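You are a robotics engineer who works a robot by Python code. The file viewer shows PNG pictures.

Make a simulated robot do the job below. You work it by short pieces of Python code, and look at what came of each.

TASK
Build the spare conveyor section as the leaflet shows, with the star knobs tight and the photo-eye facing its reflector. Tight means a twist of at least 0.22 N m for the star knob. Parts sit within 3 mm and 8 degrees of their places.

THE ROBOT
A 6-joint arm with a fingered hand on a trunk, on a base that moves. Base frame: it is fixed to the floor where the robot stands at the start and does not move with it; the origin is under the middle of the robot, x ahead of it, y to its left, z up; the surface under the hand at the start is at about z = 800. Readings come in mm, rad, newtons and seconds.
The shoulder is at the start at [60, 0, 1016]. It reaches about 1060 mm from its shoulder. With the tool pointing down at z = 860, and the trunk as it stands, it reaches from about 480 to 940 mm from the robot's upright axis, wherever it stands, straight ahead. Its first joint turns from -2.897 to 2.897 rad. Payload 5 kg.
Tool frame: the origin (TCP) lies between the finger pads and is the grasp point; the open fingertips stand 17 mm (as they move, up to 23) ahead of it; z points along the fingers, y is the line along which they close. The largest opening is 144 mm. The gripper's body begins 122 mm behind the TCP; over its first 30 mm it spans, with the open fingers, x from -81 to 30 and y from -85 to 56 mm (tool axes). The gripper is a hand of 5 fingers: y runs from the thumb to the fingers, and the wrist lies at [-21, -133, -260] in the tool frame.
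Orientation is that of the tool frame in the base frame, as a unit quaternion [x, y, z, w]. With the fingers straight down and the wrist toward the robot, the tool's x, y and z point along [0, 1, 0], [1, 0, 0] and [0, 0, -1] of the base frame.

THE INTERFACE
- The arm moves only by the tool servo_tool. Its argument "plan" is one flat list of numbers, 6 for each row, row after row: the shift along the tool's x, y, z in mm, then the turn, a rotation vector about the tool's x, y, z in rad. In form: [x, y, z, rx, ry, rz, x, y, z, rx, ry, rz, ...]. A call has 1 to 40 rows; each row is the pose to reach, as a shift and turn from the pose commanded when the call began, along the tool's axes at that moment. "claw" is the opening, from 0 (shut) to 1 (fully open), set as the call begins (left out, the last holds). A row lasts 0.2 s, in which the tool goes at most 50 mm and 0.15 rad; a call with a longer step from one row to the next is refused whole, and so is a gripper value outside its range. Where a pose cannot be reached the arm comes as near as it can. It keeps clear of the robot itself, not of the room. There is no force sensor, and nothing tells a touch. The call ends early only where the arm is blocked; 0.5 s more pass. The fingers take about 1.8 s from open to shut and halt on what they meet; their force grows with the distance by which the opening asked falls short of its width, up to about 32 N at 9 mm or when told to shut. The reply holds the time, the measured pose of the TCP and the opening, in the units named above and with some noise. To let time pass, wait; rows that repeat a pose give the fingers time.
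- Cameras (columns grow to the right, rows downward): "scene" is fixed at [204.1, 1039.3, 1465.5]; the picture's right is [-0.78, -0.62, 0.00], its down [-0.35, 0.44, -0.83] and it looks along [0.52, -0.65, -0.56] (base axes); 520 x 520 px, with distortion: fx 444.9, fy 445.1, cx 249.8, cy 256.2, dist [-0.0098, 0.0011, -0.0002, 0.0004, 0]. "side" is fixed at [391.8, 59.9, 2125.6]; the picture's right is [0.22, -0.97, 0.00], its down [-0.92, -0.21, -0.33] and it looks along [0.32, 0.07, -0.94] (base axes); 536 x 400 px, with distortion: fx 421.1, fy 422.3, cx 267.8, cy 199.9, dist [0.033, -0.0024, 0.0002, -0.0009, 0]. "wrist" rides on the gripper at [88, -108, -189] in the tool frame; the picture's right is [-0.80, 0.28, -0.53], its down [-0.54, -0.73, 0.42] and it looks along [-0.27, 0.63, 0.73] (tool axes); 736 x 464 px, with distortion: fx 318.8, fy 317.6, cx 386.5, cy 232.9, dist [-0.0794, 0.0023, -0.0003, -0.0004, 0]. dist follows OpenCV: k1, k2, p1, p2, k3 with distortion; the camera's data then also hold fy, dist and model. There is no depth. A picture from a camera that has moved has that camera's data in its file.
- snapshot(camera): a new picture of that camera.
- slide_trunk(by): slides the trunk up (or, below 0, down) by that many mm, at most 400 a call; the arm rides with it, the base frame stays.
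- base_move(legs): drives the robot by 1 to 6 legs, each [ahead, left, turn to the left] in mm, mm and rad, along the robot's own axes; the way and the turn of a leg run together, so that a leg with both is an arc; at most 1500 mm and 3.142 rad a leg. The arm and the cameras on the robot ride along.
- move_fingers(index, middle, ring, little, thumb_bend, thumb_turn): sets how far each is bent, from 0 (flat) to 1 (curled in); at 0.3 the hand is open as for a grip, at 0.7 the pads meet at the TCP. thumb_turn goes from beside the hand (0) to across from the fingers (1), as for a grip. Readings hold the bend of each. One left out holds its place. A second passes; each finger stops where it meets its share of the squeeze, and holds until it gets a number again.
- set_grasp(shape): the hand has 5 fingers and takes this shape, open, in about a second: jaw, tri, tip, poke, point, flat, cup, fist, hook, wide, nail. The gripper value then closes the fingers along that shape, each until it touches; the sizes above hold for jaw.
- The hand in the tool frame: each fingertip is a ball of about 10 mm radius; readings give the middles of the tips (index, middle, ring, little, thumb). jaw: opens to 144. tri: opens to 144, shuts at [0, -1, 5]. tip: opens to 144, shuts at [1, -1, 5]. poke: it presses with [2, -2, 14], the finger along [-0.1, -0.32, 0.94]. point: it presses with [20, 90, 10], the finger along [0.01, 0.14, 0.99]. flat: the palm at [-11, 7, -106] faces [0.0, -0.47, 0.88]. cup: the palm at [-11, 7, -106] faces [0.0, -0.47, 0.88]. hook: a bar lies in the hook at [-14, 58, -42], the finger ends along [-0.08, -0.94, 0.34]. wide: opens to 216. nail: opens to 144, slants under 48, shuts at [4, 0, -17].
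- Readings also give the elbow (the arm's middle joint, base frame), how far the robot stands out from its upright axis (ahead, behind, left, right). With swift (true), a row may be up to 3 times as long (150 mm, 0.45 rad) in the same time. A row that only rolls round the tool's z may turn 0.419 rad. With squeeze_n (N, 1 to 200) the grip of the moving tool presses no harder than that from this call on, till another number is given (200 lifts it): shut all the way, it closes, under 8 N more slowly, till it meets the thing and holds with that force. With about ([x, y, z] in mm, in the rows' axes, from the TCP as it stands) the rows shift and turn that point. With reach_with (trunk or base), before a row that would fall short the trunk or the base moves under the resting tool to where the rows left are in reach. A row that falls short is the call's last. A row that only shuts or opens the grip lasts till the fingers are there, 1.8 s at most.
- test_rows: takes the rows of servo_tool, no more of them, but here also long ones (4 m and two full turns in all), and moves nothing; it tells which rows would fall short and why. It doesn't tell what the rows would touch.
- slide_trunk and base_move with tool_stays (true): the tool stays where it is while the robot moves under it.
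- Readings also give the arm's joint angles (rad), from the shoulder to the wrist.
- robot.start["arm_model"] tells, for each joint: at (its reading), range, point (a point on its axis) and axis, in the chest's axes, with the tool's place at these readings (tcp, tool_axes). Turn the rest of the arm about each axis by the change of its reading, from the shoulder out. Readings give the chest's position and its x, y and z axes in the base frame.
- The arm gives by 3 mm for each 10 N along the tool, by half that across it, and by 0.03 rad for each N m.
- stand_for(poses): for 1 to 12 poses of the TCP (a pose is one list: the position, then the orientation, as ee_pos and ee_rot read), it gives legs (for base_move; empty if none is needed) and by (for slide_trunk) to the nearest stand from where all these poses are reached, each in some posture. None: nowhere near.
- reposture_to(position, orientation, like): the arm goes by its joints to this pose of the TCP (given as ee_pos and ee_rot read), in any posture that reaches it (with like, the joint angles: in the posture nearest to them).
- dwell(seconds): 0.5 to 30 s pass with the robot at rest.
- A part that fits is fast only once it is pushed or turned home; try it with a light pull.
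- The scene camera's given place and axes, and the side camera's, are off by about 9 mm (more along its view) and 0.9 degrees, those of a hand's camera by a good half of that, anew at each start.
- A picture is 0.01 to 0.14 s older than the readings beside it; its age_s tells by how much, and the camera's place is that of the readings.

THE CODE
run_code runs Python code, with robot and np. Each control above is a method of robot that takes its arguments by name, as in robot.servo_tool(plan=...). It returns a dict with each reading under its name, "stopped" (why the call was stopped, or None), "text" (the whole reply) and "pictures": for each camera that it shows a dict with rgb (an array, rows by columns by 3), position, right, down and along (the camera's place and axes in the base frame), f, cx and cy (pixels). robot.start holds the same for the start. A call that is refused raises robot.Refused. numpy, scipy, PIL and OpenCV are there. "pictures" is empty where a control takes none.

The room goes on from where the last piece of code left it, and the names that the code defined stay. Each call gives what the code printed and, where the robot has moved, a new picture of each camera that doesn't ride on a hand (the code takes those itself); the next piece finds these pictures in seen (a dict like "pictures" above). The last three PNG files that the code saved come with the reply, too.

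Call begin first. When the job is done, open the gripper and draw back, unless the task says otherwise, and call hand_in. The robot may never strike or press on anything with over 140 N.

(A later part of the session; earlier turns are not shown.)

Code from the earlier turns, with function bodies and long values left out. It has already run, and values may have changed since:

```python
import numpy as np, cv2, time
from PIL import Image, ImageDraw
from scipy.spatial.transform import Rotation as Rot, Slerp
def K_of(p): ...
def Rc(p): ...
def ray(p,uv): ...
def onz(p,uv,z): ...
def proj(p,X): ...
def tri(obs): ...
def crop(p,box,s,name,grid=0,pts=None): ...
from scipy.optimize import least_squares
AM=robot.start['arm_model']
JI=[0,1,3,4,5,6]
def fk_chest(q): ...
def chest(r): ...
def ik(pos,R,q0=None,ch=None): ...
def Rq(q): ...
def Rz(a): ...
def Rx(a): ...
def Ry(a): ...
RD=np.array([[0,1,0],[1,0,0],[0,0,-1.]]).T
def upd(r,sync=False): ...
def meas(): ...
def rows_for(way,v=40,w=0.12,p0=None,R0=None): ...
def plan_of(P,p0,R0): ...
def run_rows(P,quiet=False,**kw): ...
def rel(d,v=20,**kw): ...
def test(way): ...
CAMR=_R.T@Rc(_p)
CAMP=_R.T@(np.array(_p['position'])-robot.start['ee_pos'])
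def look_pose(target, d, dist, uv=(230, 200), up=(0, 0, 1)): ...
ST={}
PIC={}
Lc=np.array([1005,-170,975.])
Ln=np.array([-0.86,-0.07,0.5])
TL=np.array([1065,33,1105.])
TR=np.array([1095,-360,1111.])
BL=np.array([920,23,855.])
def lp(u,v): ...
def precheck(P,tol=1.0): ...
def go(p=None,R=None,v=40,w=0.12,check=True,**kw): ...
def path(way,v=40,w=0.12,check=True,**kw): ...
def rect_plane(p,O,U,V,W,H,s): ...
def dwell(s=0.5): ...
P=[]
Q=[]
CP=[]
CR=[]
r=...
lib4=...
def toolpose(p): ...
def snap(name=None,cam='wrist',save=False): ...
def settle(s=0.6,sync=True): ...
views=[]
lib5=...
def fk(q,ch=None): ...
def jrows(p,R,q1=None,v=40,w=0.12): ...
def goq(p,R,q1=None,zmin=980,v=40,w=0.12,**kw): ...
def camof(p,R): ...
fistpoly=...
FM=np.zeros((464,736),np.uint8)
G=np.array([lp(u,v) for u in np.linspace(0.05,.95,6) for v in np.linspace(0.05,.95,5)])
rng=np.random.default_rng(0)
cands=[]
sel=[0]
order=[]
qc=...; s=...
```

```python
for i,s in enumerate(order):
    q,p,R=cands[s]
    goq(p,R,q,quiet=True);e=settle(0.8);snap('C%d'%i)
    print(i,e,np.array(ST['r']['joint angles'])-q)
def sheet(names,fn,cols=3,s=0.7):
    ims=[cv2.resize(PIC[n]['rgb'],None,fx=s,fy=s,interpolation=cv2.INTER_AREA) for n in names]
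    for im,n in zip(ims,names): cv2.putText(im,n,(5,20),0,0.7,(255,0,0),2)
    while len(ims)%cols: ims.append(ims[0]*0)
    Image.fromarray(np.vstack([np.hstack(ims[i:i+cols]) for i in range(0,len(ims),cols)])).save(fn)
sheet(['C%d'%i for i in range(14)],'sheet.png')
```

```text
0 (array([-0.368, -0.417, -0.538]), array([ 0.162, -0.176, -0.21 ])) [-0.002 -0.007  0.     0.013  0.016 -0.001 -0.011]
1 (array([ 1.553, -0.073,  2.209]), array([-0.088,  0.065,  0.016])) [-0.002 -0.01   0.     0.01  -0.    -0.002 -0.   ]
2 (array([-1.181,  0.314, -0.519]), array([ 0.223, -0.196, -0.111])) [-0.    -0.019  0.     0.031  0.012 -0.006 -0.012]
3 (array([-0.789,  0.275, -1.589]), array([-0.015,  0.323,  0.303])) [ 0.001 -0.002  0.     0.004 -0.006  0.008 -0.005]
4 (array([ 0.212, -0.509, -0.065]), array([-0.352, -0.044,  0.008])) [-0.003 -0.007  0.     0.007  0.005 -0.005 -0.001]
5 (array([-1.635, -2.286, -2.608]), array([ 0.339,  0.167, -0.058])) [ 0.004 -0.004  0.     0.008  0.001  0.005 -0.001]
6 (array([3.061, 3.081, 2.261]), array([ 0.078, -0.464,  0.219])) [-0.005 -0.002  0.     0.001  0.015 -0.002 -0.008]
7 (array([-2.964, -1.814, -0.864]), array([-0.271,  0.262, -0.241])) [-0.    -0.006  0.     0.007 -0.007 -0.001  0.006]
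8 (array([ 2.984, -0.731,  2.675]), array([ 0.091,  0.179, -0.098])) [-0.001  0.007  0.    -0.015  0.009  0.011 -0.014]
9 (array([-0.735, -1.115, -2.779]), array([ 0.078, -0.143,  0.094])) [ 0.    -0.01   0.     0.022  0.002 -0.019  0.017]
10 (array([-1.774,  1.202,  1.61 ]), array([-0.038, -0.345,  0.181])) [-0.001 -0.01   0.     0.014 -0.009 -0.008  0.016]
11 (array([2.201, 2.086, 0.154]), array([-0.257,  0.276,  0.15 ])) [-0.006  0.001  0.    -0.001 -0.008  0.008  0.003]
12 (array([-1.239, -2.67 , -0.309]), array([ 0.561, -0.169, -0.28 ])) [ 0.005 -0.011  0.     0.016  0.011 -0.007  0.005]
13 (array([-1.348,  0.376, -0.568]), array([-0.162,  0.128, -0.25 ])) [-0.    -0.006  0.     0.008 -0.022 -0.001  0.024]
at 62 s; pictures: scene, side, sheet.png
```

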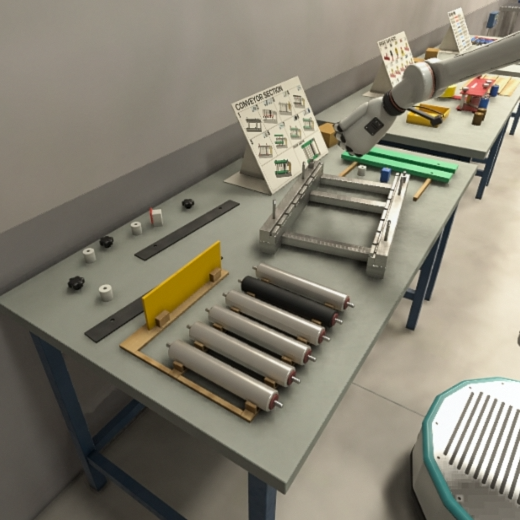

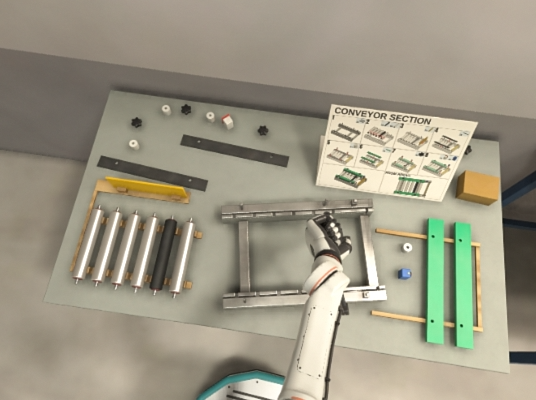

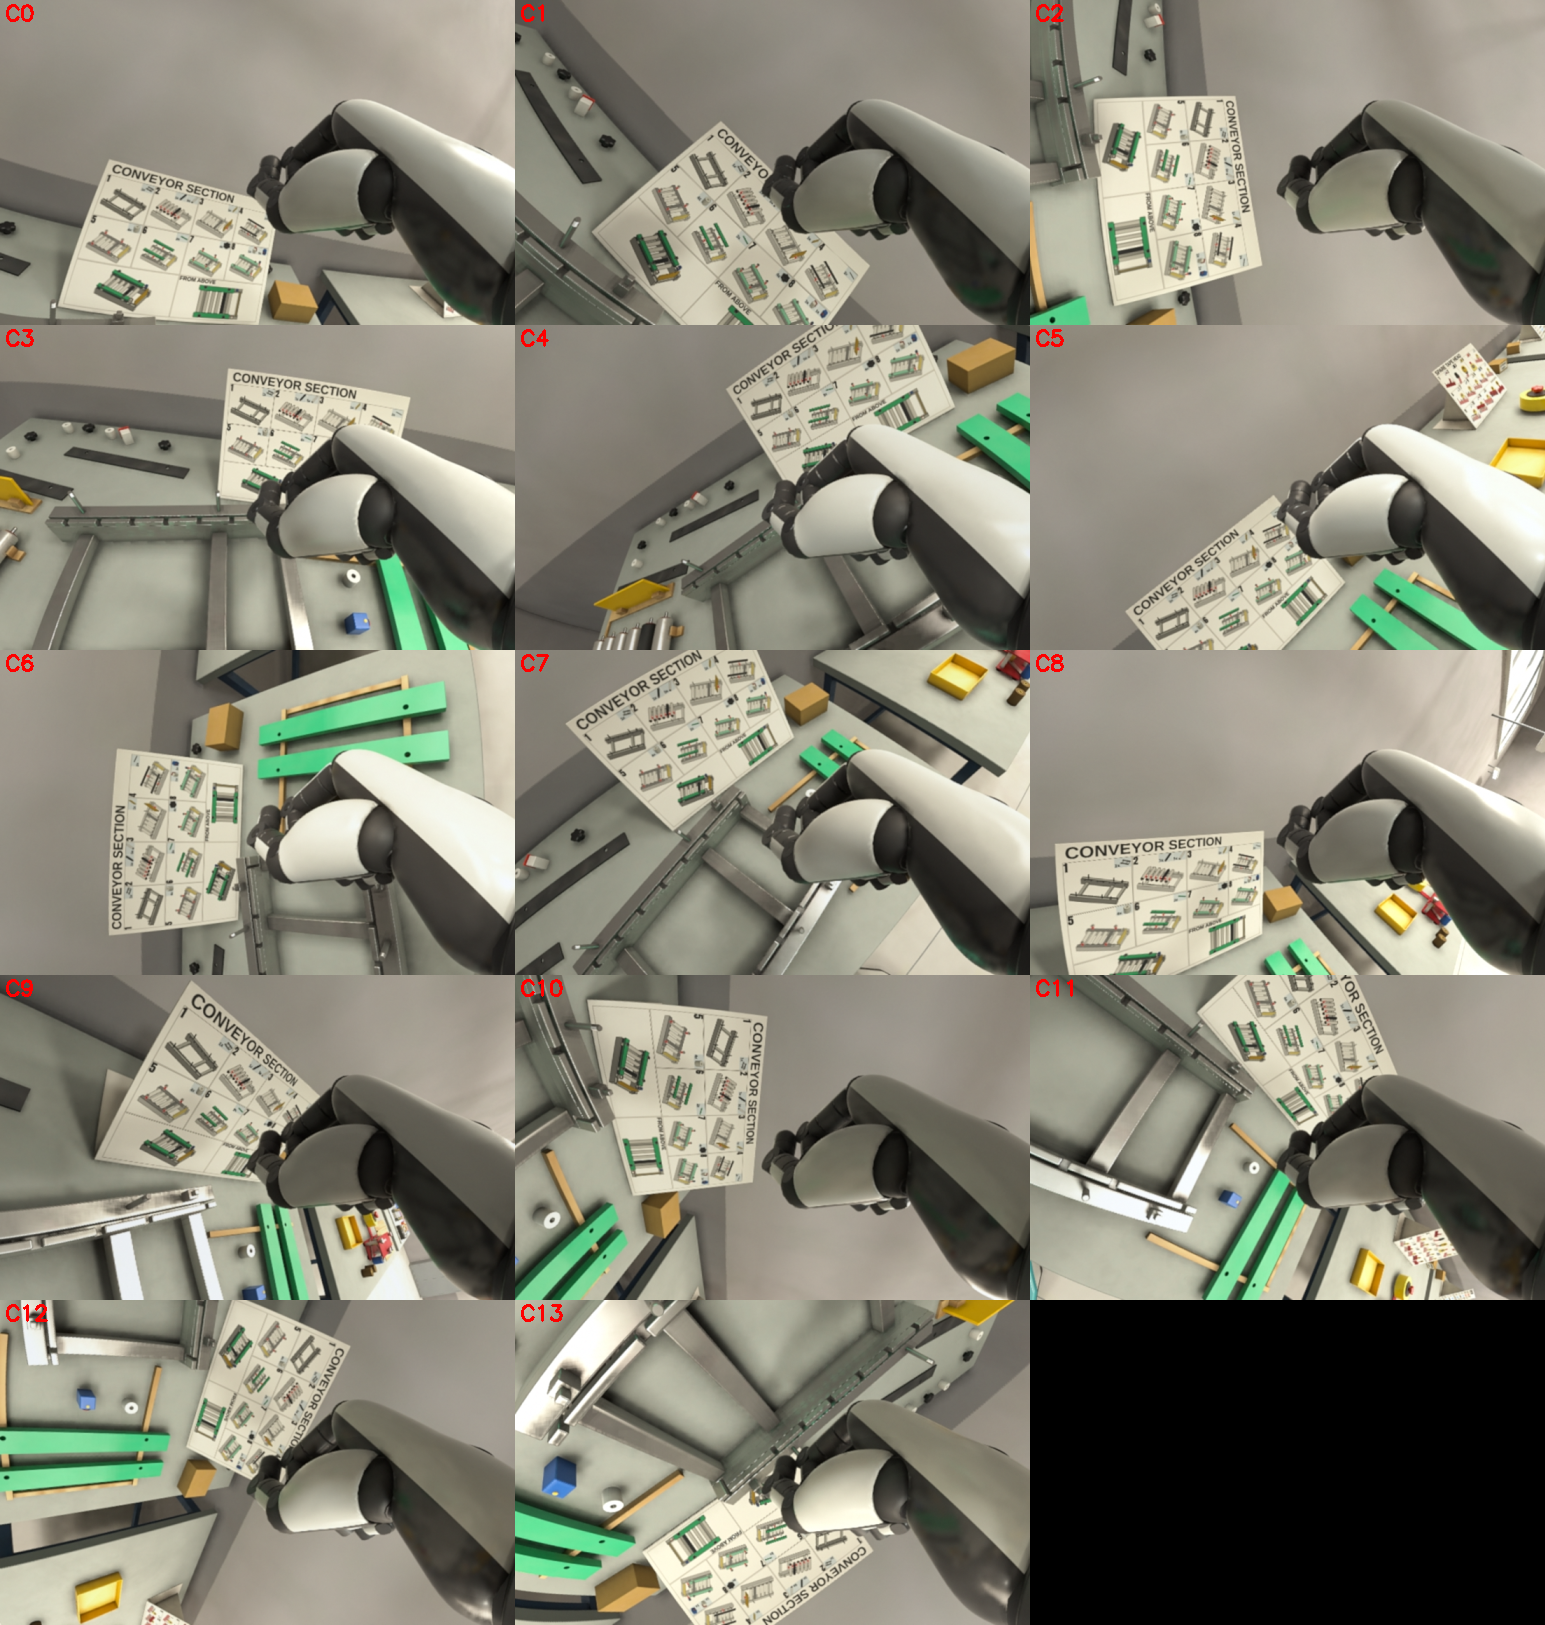

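```python
U=(TR-TL)/np.linalg.norm(TR-TL);V=(BL-TL)-U*((BL-TL)@U);V/=np.linalg.norm(V)
HE=np.zeros(6)
def corr(p,he=None):
    he=HE if he is None else he
    C=p['tR']@CAMR@Rot.from_rotvec(he[3:]).as_matrix()
    q=dict(p);q.update(position=p['tp']+p['tR']@(CAMP+he[:3]),right=C[:,0],down=C[:,1],along=C[:,2]);return q
names=['C%d'%i for i in range(14)]+['L4','L5']
O=TL-U*20-V*20;SS=2.0
def rectg(p,O,U,V):
    im=rect_plane(p,O,U,V,460,350,SS)
    m=dict(p);m['rgb']=((1-cv2.dilate(FM,np.ones((9,9),np.uint8)))*255).astype(np.uint8)
    mk=rect_plane(m,O,U,V,460,350,SS)>250
    return cv2.cvtColor(im,cv2.COLOR_RGB2GRAY),mk
def match_all(O,U,V,ref='C2',win=30):
    g0,m0=rectg(corr(PIC[ref]),O,U,V)
    mm=np.zeros_like(g0);mm[70:590,70:810]=255
    pts=cv2.goodFeaturesToTrack(g0,150,0.03,22,mask=mm,blockSize=15).reshape(-1,2).astype(int)
    obs=[];h=22
    for n in names:
        p=corr(PIC[n]);g,m=rectg(p,O,U,V);A=[];B=[];I=[]
        gp=cv2.copyMakeBorder(g,60,60,60,60,0)
        for j,(x,y) in enumerate(pts):
            T=g0[y-h:y+h+1,x-h:x+h+1];Sg=gp[y+60-h-win:y+60+h+win+1,x+60-h-win:x+60+h+win+1]
            r=cv2.matchTemplate(Sg,T,cv2.TM_CCOEFF_NORMED);_,mx,_,(a,b)=cv2.minMaxLoc(r)
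            if mx<0.85 or a in(0,2*win) or b in (0,2*win):continue
            dx=.5*(r[b,a-1]-r[b,a+1])/(r[b,a-1]-2*r[b,a]+r[b,a+1]);dy=.5*(r[b-1,a]-r[b+1,a])/(r[b-1,a]-2*r[b,a]+r[b+1,a])
            xx,yy=x+a-win+dx,y+b-win+dy
            if not m[max(0,int(yy)-h):int(yy)+h,max(0,int(xx)-h):int(xx)+h].all():continue
            A.append((x,y));B.append((xx,yy));I.append(j)
        if len(A)<8: print(n,'few',len(A));continue
        H,inl=cv2.findHomography(np.array(A,'f4'),np.array(B,'f4'),cv2.RANSAC,1.5)
        for j,b,k in zip(I,B,inl.ravel()):
            if k: obs.append((n,j,proj(p,O+U*b[0]/SS+V*b[1]/SS)))
    return pts,obs
def projv(pos,C,X,intr=(318.8,317.6,386.5,232.9,-0.0794)):
    Y=np.einsum('ni,nij->nj',X-pos,C);x=Y[:,0]/Y[:,2];y=Y[:,1]/Y[:,2];r2=x*x+y*y
    k=1+intr[4]*r2+0.0023*r2*r2;p1,p2=-0.0003,-0.0004
    return np.c_[(x*k+2*p1*x*y+p2*(r2+2*x*x))*intr[0]+intr[2],(y*k+p1*(r2+2*y*y)+2*p2*x*y)*intr[1]+intr[3]]
def solve(pts,obs,O,U,V,he0):
    N=np.cross(U,V);J=np.array([o[1] for o in obs]);UV=np.array([o[2] for o in obs])
    tp=np.array([PIC[o[0]]['tp'] for o in obs]);tR=np.array([PIC[o[0]]['tR'] for o in obs])
    def pl(x):
        ab=x[9:].reshape(-1,2);return O+ab[:,:1]*U+ab[:,1:]*V+(x[6]+x[7]*ab[:,:1]+x[8]*ab[:,1:])*N
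    def f(x):
        return (projv(tp+tR@(CAMP+x[:3]),tR@CAMR@Rot.from_rotvec(x[3:6]).as_matrix(),pl(x)[J])-UV).ravel()
    x0=np.r_[he0,0,0,0,(pts/SS).ravel()]
    s=least_squares(f,x0,x_scale='jac',loss='soft_l1',max_nfev=30)
    return s,pl(s.x)
for it in range(2):
    pts,obs=match_all(O,U,V,win=40 if it==0 else 10)
    s,X=solve(pts,obs,O,U,V,HE);HE=s.x[:6];N=np.cross(U,V)
    O=O+s.x[6]*N;U=U+s.x[7]*N;U/=np.linalg.norm(U);V=V+s.x[8]*N;V-=U*(U@V);V/=np.linalg.norm(V)
    res=s.fun.reshape(-1,2)
    print(len(obs),HE[:3],np.degrees(HE[3:]),s.x[6:9],'rms',res.std())
for n in names:
    k=[i for i,o in enumerate(obs) if o[0]==n]
    if k: print(n,len(k),res[k].mean(0),res[k].std(0))
```

```text
C9 few 3
1557 [ 0.681 -5.062 -1.08 ] [ 0.259  0.157 -0.134] [44.695  0.019 -0.   ] rms 0.8882657243947731
2011 [ 0.964 -4.718 -1.658] [ 0.199  0.156 -0.166] [-2.054  0.002  0.002] rms 0.46408233498649887
C0 149 [-0.52   0.149] [0.079 0.063]
C1 108 [-0.144  0.276] [0.115 0.108]
C2 150 [ 0.003 -0.189] [0.174 0.136]
C3 79 [ 0.471 -0.199] [0.106 0.182]
C4 121 [-0.357 -0.622] [0.16  0.204]
C5 127 [-0.363 -0.329] [0.085 0.073]
C6 150 [ 0.477 -0.126] [0.079 0.078]
C7 147 [-0.413  0.37 ] [0.117 0.046]
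C8 147 [0.352 0.604] [0.141 0.089]
C9 116 [-0.426 -0.401] [0.127 0.124]
C10 150 [ 0.124 -0.258] [0.135 0.152]
C11 105 [0.027 1.249] [0.11  0.145]
C12 118 [ 0.5   -0.589] [0.054 0.085]
C13 103 [-0.416  0.52 ] [0.11  0.066]
L4 113 [0.807 0.506] [0.304 0.184]
L5 128 [ 0.043 -0.527] [0.152 0.172]
at 62 s; pictures: none, as the robot has not moved
```

```python
def jaxes(q,ch):
    c,C=ch;R=np.eye(3);t=np.zeros(3);A=[];Pp=[]
    for i in JI:
        a=np.array(AM['axis'][i]);a=a/np.linalg.norm(a);p=np.array(AM['point'][i])
        A.append(C@R@a);Pp.append(c+C@(R@p+t))
        Ri=Rot.from_rotvec(a*(q[i]-AM['at'][i])).as_matrix();t=t+R@(p-Ri@p);R=R@Ri
    return np.array(A),np.array(Pp)
ch0=chest(ST['r'])
nn=[n for n in names if n.startswith('C')]
ob=[o for o in obs if o[0] in nn]
J=np.array([o[1] for o in ob]);UV=np.array([o[2] for o in ob]);VI=np.array([nn.index(o[0]) for o in ob])
tp=np.array([PIC[n]['tp'] for n in nn]);tR=np.array([PIC[n]['tR'] for n in nn])
AX=np.array([jaxes(PIC[n]['q'],ch0)[0] for n in nn]);PX=np.array([jaxes(PIC[n]['q'],ch0)[1] for n in nn])
# per-view free poses first (joint SfM), then compare with readings
X0=X.copy();N=np.cross(U,V);AB=np.c_[(X0-O)@U,(X0-O)@V]
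qs=np.array([PIC[n]['q'] for n in nn])[:,JI];dirs=np.sign(np.diff(np.vstack([np.array([0.33,0.23,1.67,1.49,0.21,-1.71]),qs]),axis=0))
def model(x,mode):
    he=x[:6];pl=x[6:13];e=x[13:]
    dq=np.zeros((len(nn),6));intr=np.array((318.8,317.6,386.5,232.9,-0.0794));k=0
    if 'j' in mode: dq+=e[k:k+6];k+=6
    if 'b' in mode: dq+=e[k:k+6]*dirs;k+=6
    if 'i' in mode: intr=intr+e[k:k+5]*np.array([100,100,100,100,1]);k+=5
    w=np.einsum('vj,vjk->vk',dq,AX);dp=np.einsum('vj,vjk->vk',dq,np.cross(AX,tp[:,None]-PX))
    R=Rot.from_rotvec(w).as_matrix()@tR;P=tp+dp
    Xc=X0.mean(0);Xs=Xc+pl[:3]+(1+pl[6])*(X0-Xc)@Rot.from_rotvec(pl[3:6]).as_matrix().T
    return (projv((P+R@(CAMP+he[:3]))[VI],(R@CAMR@Rot.from_rotvec(he[3:]).as_matrix())[VI],Xs[J],intr)-UV).ravel()
for mode,ne in [('',0),('i',5),('j',6),('b',6),('jb',12),('ji',11)]:
    s=least_squares(lambda x:np.r_[model(x,mode),x[13:]*1000],np.r_[HE,np.zeros(7+ne)],x_scale='jac')
    print(mode,'rms',model(s.x,mode).std().round(3),s.x[:3],np.degrees(s.x[3:6]),s.x[6:9],s.x[12].round(4),s.x[13:]*1000)
```

```text
rms 0.431 [ 1.511 -5.672 -1.116] [ 0.256  0.26  -0.155] [ 0.325 -0.054 -0.193] 0.0001 []
i rms 0.429 [ 1.338 -5.79  -1.15 ] [ 0.258  0.239 -0.147] [ 0.28  -0.068 -0.176] -0.0002 [ 0.917 -0.642 -0.19   0.74   0.544]
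j rms 0.428 [ 1.521 -5.815 -1.294] [ 0.257  0.266 -0.167] [-0.384  0.117 -0.413] -0.0004 [ 0.012 -0.22   0.826 -0.043  0.27   0.196]
b rms 0.405 [ 0.823 -5.982 -0.992] [ 0.319  0.208 -0.151] [-0.236  0.057  0.026] -0.0008 [ 0.    -0.23  -0.39  -0.214  0.142 -1.101]
jb rms 0.39 [ 0.865 -6.239 -1.755] [ 0.296  0.218 -0.161] [-2.523  0.552 -0.846] -0.0026 [ 0.023 -0.066  2.174 -0.529  0.935  0.21   0.041  0.118 -0.173 -0.192  0.523 -0.872]
ji rms 0.425 [ 1.337 -5.929 -1.328] [ 0.257  0.242 -0.159] [-0.454  0.114 -0.305] -0.0008 [ 0.012 -0.306  0.837 -0.001  0.294  0.196  1.067 -0.75  -0.323  0.823  0.549]
at 62 s; pictures: none, as the robot has not moved
```

```python
def pnp(p,X,uv):
    def f(x):
        C=Rot.from_rotvec(x[3:]).as_matrix()@Rc(p)
        return (projv((p['position']+x[:3])[None],np.repeat(C[None],len(X),0),X)-uv).ravel()
    s=least_squares(f,np.zeros(6),x_scale='jac');return s.x,s.fun.std()
for n in nn:
    k=[o for o in obs if o[0]==n];p=corr(PIC[n])
    x,r=pnp(p,X0[[o[1] for o in k]],np.array([o[2] for o in k]))
    dR=Rot.from_rotvec(x[3:]).as_matrix()
    dt=p['position']+x[:3]+dR@(p['tp']-p['position'])-p['tp']
    print(n,'cam',np.round(x[:3],2),'tcp',np.round(dt,2),np.round(np.degrees(x[3:]),2),round(r,3),p['age_s'])
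a=PIC['C13']
for i in range(3):
    b=snap();g1=cv2.cvtColor(a['rgb'],7)[280:440,200:420].astype('f4');g2=cv2.cvtColor(b['rgb'],7)[280:440,200:420].astype('f4')
    print(cv2.phaseCorrelate(g1,g2),b['tp']-a['tp'],np.degrees(Rot.from_matrix(b['tR']@a['tR'].T).as_rotvec()))
```

```text
C0 cam [ 0.19  1.97 -0.31] tcp [ 0.02  1.49 -0.28] [-0.09  0.03 -0.1 ] 0.059 0.042
C1 cam [-0.49  0.24  0.12] tcp [-0.53  0.04  0.03] [-0.02  0.02 -0.04] 0.062 0.046
C2 cam [0.27 1.11 2.66] tcp [0.16 0.95 1.74] [-0.17  0.23 -0.02] 0.061 0.016
C3 cam [-0.7  -1.25  0.17] tcp [-0.47 -1.33  0.32] [-0.1  -0.06  0.11] 0.073 0.022
C4 cam [-0.27  0.99  1.01] tcp [0.07 0.98 1.25] [ 0.11 -0.03 -0.15] 0.059 0.043
C5 cam [-1.12  1.49 -0.03] tcp [-0.78  0.89  0.54] [-0.11 -0.16 -0.1 ] 0.054 0.014
C6 cam [-0.89  2.22  1.11] tcp [-1.12  1.25  0.72] [-0.15  0.12 -0.21] 0.061 0.036
C7 cam [1.34 0.75 1.69] tcp [0.4  0.72 1.48] [-0.01  0.24  0.02] 0.067 0.024
C8 cam [ 0.73  0.27 -0.67] tcp [ 0.24 -0.02 -0.75] [-0.04  0.1  -0.09] 0.055 0.028
C9 cam [ 0.63 -0.49  0.73] tcp [ 0.76 -0.21  0.38] [0.04 0.16 0.15] 0.067 0.016
C10 cam [ 1.51 -0.06  1.14] tcp [ 1.45 -0.1   0.42] [ 0.08  0.15 -0.01] 0.072 0.037
C11 cam [0.72 0.64 1.06] tcp [-0.58  0.12  0.82] [-0.03  0.21 -0.27] 0.06 0.026
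C12 cam [1.51 1.64 1.04] tcp [1.28 1.55 0.65] [-0.04  0.14 -0.01] 0.063 0.014
C13 cam [ 0.67 -0.21  3.7 ] tcp [ 0.12 -0.46  2.32] [ 0.03  0.36 -0.08] 0.062 0.018
((0.505074327193455, -0.001640821730376274), 0.9982935078938802) [0. 0. 0.] [0. 0. 0.]
((0.5023942633923184, -0.0028699224318273764), 0.996202311038971) [0. 0. 0.] [0. 0. 0.]
((0.5089909294773349, -0.010130067501023632), 0.9982538897196452) [0. 0. 0.] [0. 0. 0.]
at 62 s; pictures: none, as the robot has not moved
```

```python
HE=np.r_[1.2,-5.4,-1.3,np.radians([0.24,0.22,-0.16])]
def RY(yaw,tilt=0,side=0):
    # tool down; tool y heads 'yaw' deg from base x; tilt>0 leans the fingers toward tool +y
    return Rz(yaw)@RD@Rx(-tilt)@Ry(side)
go(ST['p']+np.array([-40,0,80]))
for n,p,yaw in [('F0',(700,-170,1000),0),('F1',(720,-30,1000),0),('F2',(720,130,1000),10),('F3',(620,130,1000),10),('F4',(600,-30,1000),0),('F5',(600,-220,1000),-10)]:
    goq(np.array(p,float),RY(yaw));settle();snap(n)
sheet(['F%d'%i for i in range(6)],'sheet.png',2,1.0)
```

```text
at [ 725.2 -108.  1075.9] err [0.1 0.  1.3] [-0.1 -0.1  0. ] w 0.0 q [ 0.11  0.05  0.    1.83 -0.01  0.53 -2.31] t 63.2
at [ 698.8 -171.6  998. ] err [-1.2 -1.6 -2. ] [-0.1  0.2  0.2] w 0.0 q [ 0.36  0.29  0.    1.58  0.13  0.81 -0.78] t 67.0
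at [718.9 -27.9 999.4] err [-1.1  2.1 -0.6] [ 0.2 -0.1 -0.5] w 0.0 q [ 0.1   0.24  0.    1.63 -0.09  0.72 -0.34] t 69.1
at [ 721.4  133.5 1000.9] err [1.4 3.5 0.9] [0.3 0.  0.3] w 0.0 q [-0.16  0.28  0.    1.58 -0.17  0.74 -0.22] t 71.2
at [ 618.7  131.7 1001.2] err [-1.3  1.7  1.2] [-0.2 -0.3  0.4] w 0.0 q [-0.2  -0.    0.    1.93 -0.19  0.65 -0.13] t 73.0
at [ 598.8  -27.3 1000. ] err [-1.2  2.7  0. ] [0.2 0.1 0. ] w 0.0 q [ 0.13 -0.08  0.    2.02 -0.02  0.66 -0.39] t 75.2
at [ 600.6 -221.6 1000.6] err [ 0.6 -1.6  0.6] [ 0.4 -0.1 -0.1] w 0.0 q [ 0.5   0.06  0.    1.86  0.16  0.72 -0.72] t 77.4
at 78 s; pictures: scene, side, sheet.png
```

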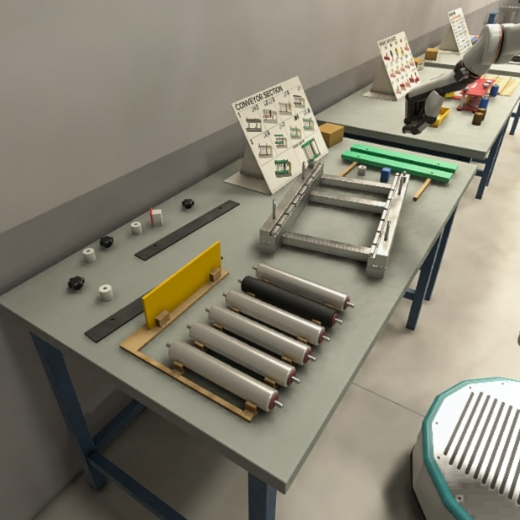

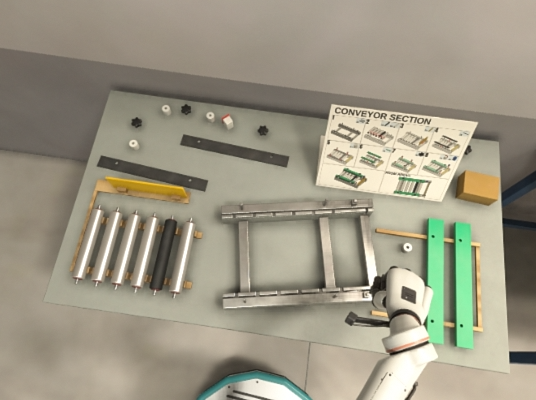

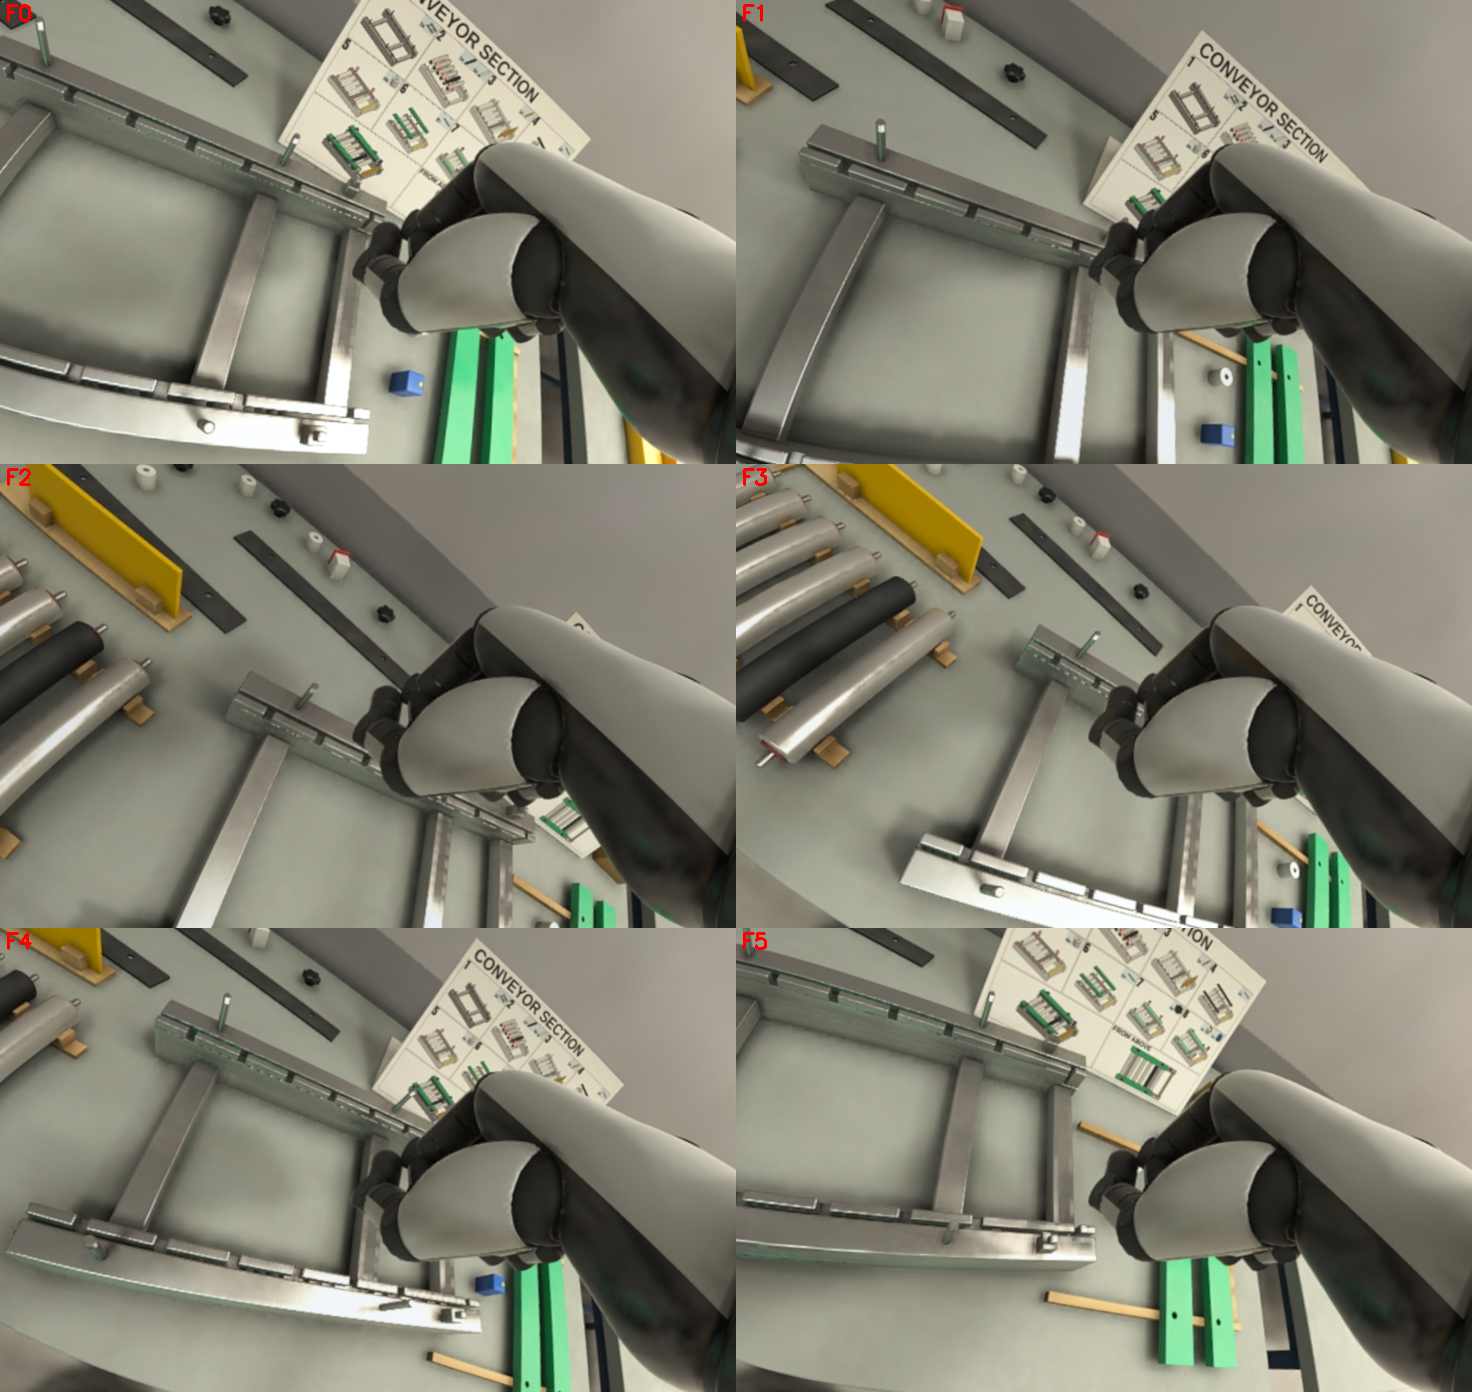

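```python
def T(*a):
    X,r=tri([(corr(PIC[a[i]]),np.array(a[i+1],float)) for i in range(0,len(a),2)]);return X,r
print('FL',*T('F0',(41,21),'F1',(145,122),'F2',(315,223),'F3',(361,170),'F4',(227,68)))
print('FR',*T('F0',(296,136),'F5',(255,65)))
print('NL',*T('F3',(261,427),'F4',(93,315)))
print('NR',*T('F0',(207,427),'F5',(212,310)))
print('corner far left',*T('F1',(84,125),'F2',(248,207),'F3',(305,161),'F4',(171,72)))
print('corner near left',*T('F3',(165,419),'F4',(6,324)))
print('corner near right',*T('F0',(366,452),'F4',(481,402),'F5',(360,333)))
print('strip corner',*T('F0',(247,76),'F1',(311,136),'F4',(340,104),'F5',(198,29)))
crop(PIC['F0'],(170,110,400,260),6,'a.png',20)
crop(PIC['F0'],(150,350,400,464),6,'b.png',20)
crop(PIC['F4'],(0,250,260,380),6,'c.png',20)
```

```text
FL [787.423 212.561 921.289] [1.65, 2.09, 1.22, 0.79, 1.55]
FR [853.566 -37.857 926.671] [0.01, 0.01]
NL [513.48  134.561 916.611] [0.48, 0.52]
NR [ 583.271 -116.784  887.311] [2.31, 2.07]
corner far left [778.768 276.324 872.189] [0.77, 2.45, 1.86, 0.74]
corner near left [482.354 190.763 872.642] [0.04, 0.04]
corner near right [ 615.115 -268.625  864.974] [0.39, 1.2, 1.11]
strip corner [1032.127  107.761  798.892] [0.7, 0.48, 0.22, 0.49]
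at 78 s; pictures: a.png, b.png, c.png
```

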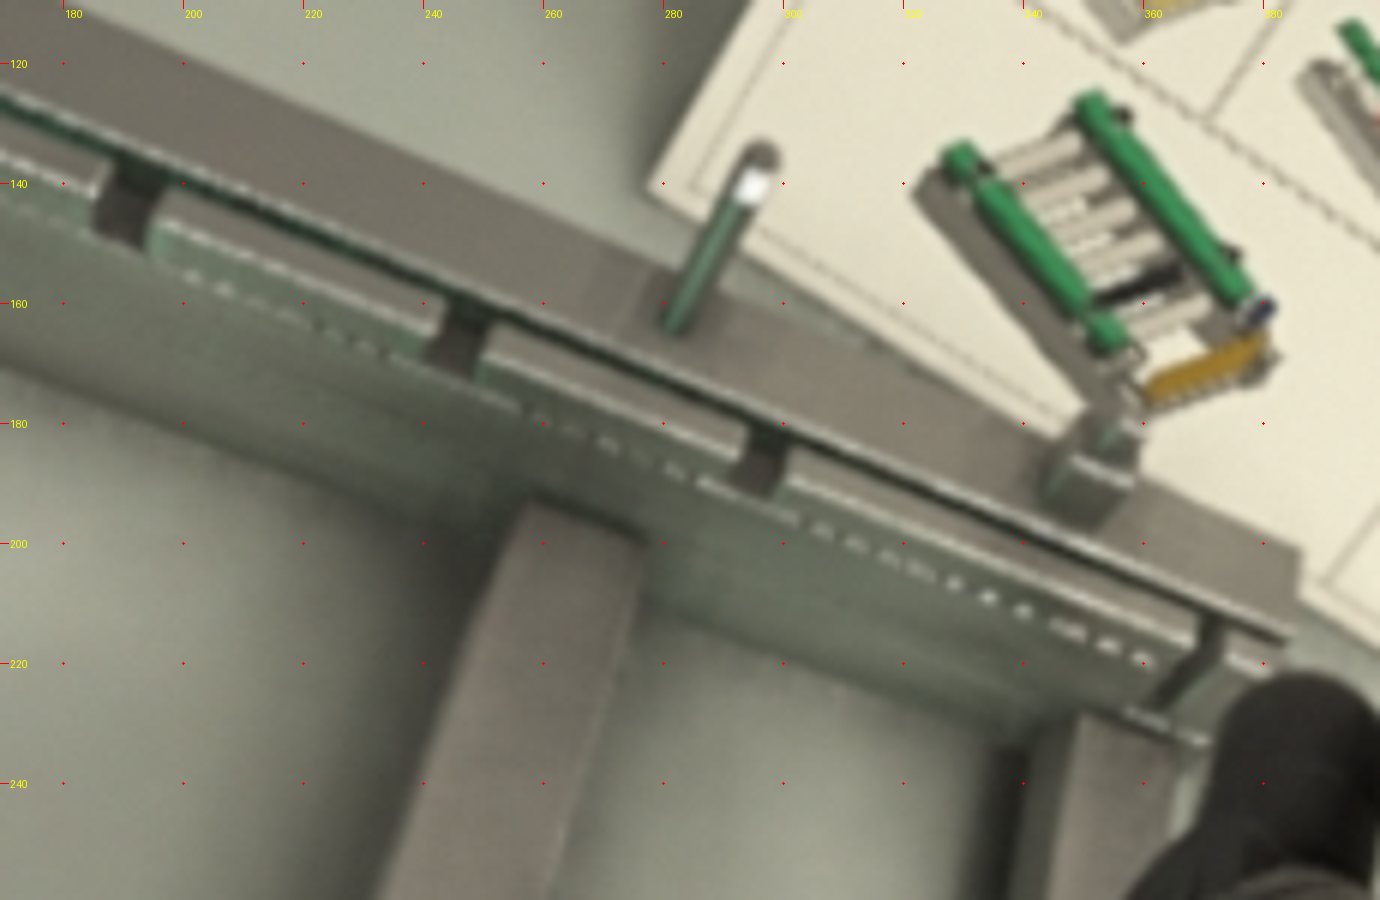

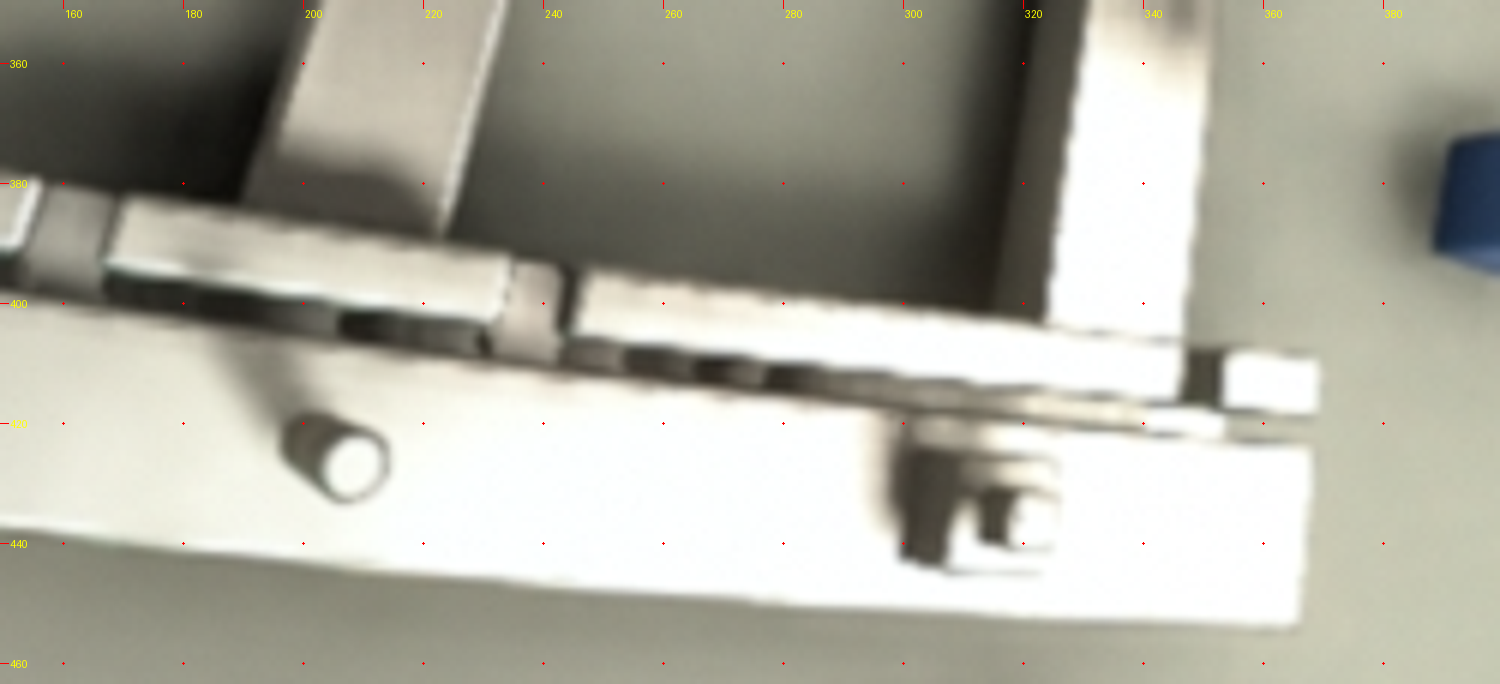

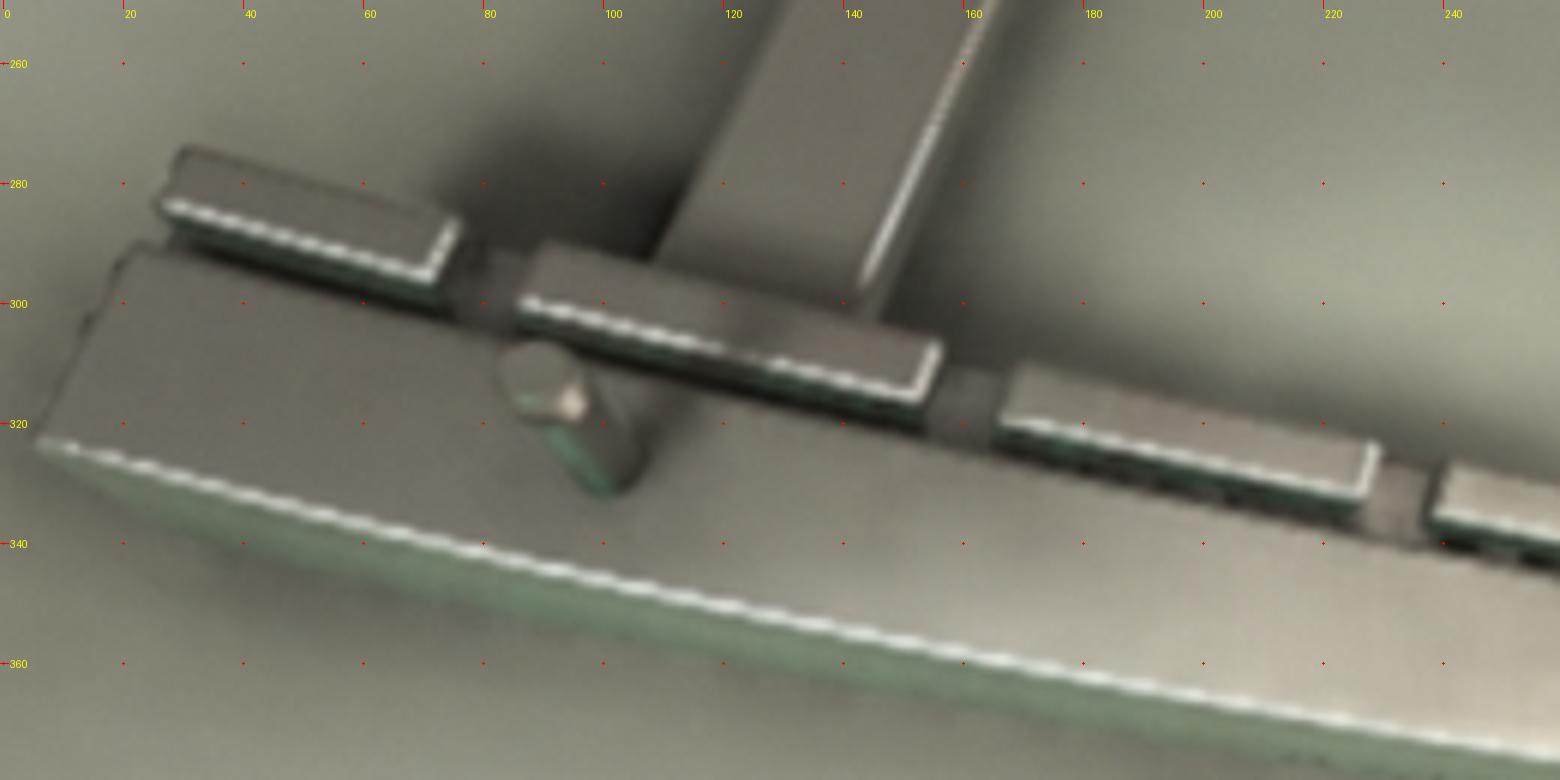

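```python
FR_=dict(o=np.array([684.,47.5,870.]),a=15.2)
def FM_(): 
    return Rz(FR_['a']-90)
def F2W(x): return FR_['o']+np.array(x,float)@FM_().T
def W2F(x): return (np.array(x,float)-FR_['o'])@FM_()
def ortho(p,box,z,s,name=None,grid=20,toW=None,pts=None):
    toW=toW or F2W
    u0,v0,u1,v1=box;O=toW([u0,v1,z]);U=toW([u0+1,v1,z])-O;V=toW([u0,v1-1,z])-O
    I=Image.fromarray(rect_plane(p,O,U,V,u1-u0,v1-v0,s));D=ImageDraw.Draw(I)
    if grid:
        us=range(int(np.ceil(u0/grid))*grid,int(u1),grid);vs=range(int(np.ceil(v0/grid))*grid,int(v1)+1,grid)
        for u in us:
            D.text(((u-u0)*s+2,0),str(u),fill=(255,255,0))
            for v in vs: x,y=(u-u0)*s,(v1-v)*s;D.ellipse([x-1,y-1,x+1,y+1],fill=(255,0,0))
        for v in vs: D.text((0,(v1-v)*s-5),str(v),fill=(255,255,0))
    if pts is not None:
        for u,v in np.array(pts)[:,:2]:
            X,Y=(u-u0)*s,(v1-v)*s;D.line([(X-5,Y),(X+5,Y)],fill=(0,255,255));D.line([(X,Y-5),(X,Y+5)],fill=(0,255,255))
    if name:I.save(name)
    return I
def vstack(Is,name): Image.fromarray(np.vstack([np.array(I) for I in Is])).save(name)
def hstack(Is,name): Image.fromarray(np.hstack([np.array(I) for I in Is])).save(name)
def tile(Is,cols,name):
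    A=[np.array(I) for I in Is]
    while len(A)%cols:A.append(A[0]*0)
    Image.fromarray(np.vstack([np.hstack(A[i:i+cols]) for i in range(0,len(A),cols)])).save(name)
vstack([ortho(corr(PIC[n]),(-220,95,310,175),0,3) for n in ['F0','F1','F2','F4','F5','C13']],'a.png')
vstack([ortho(corr(PIC[n]),(-220,-175,310,-95),0,3) for n in ['F0','F3','F4','F5','C11']],'b.png')
```

```text
at 78 s; pictures: a.png, b.png
```

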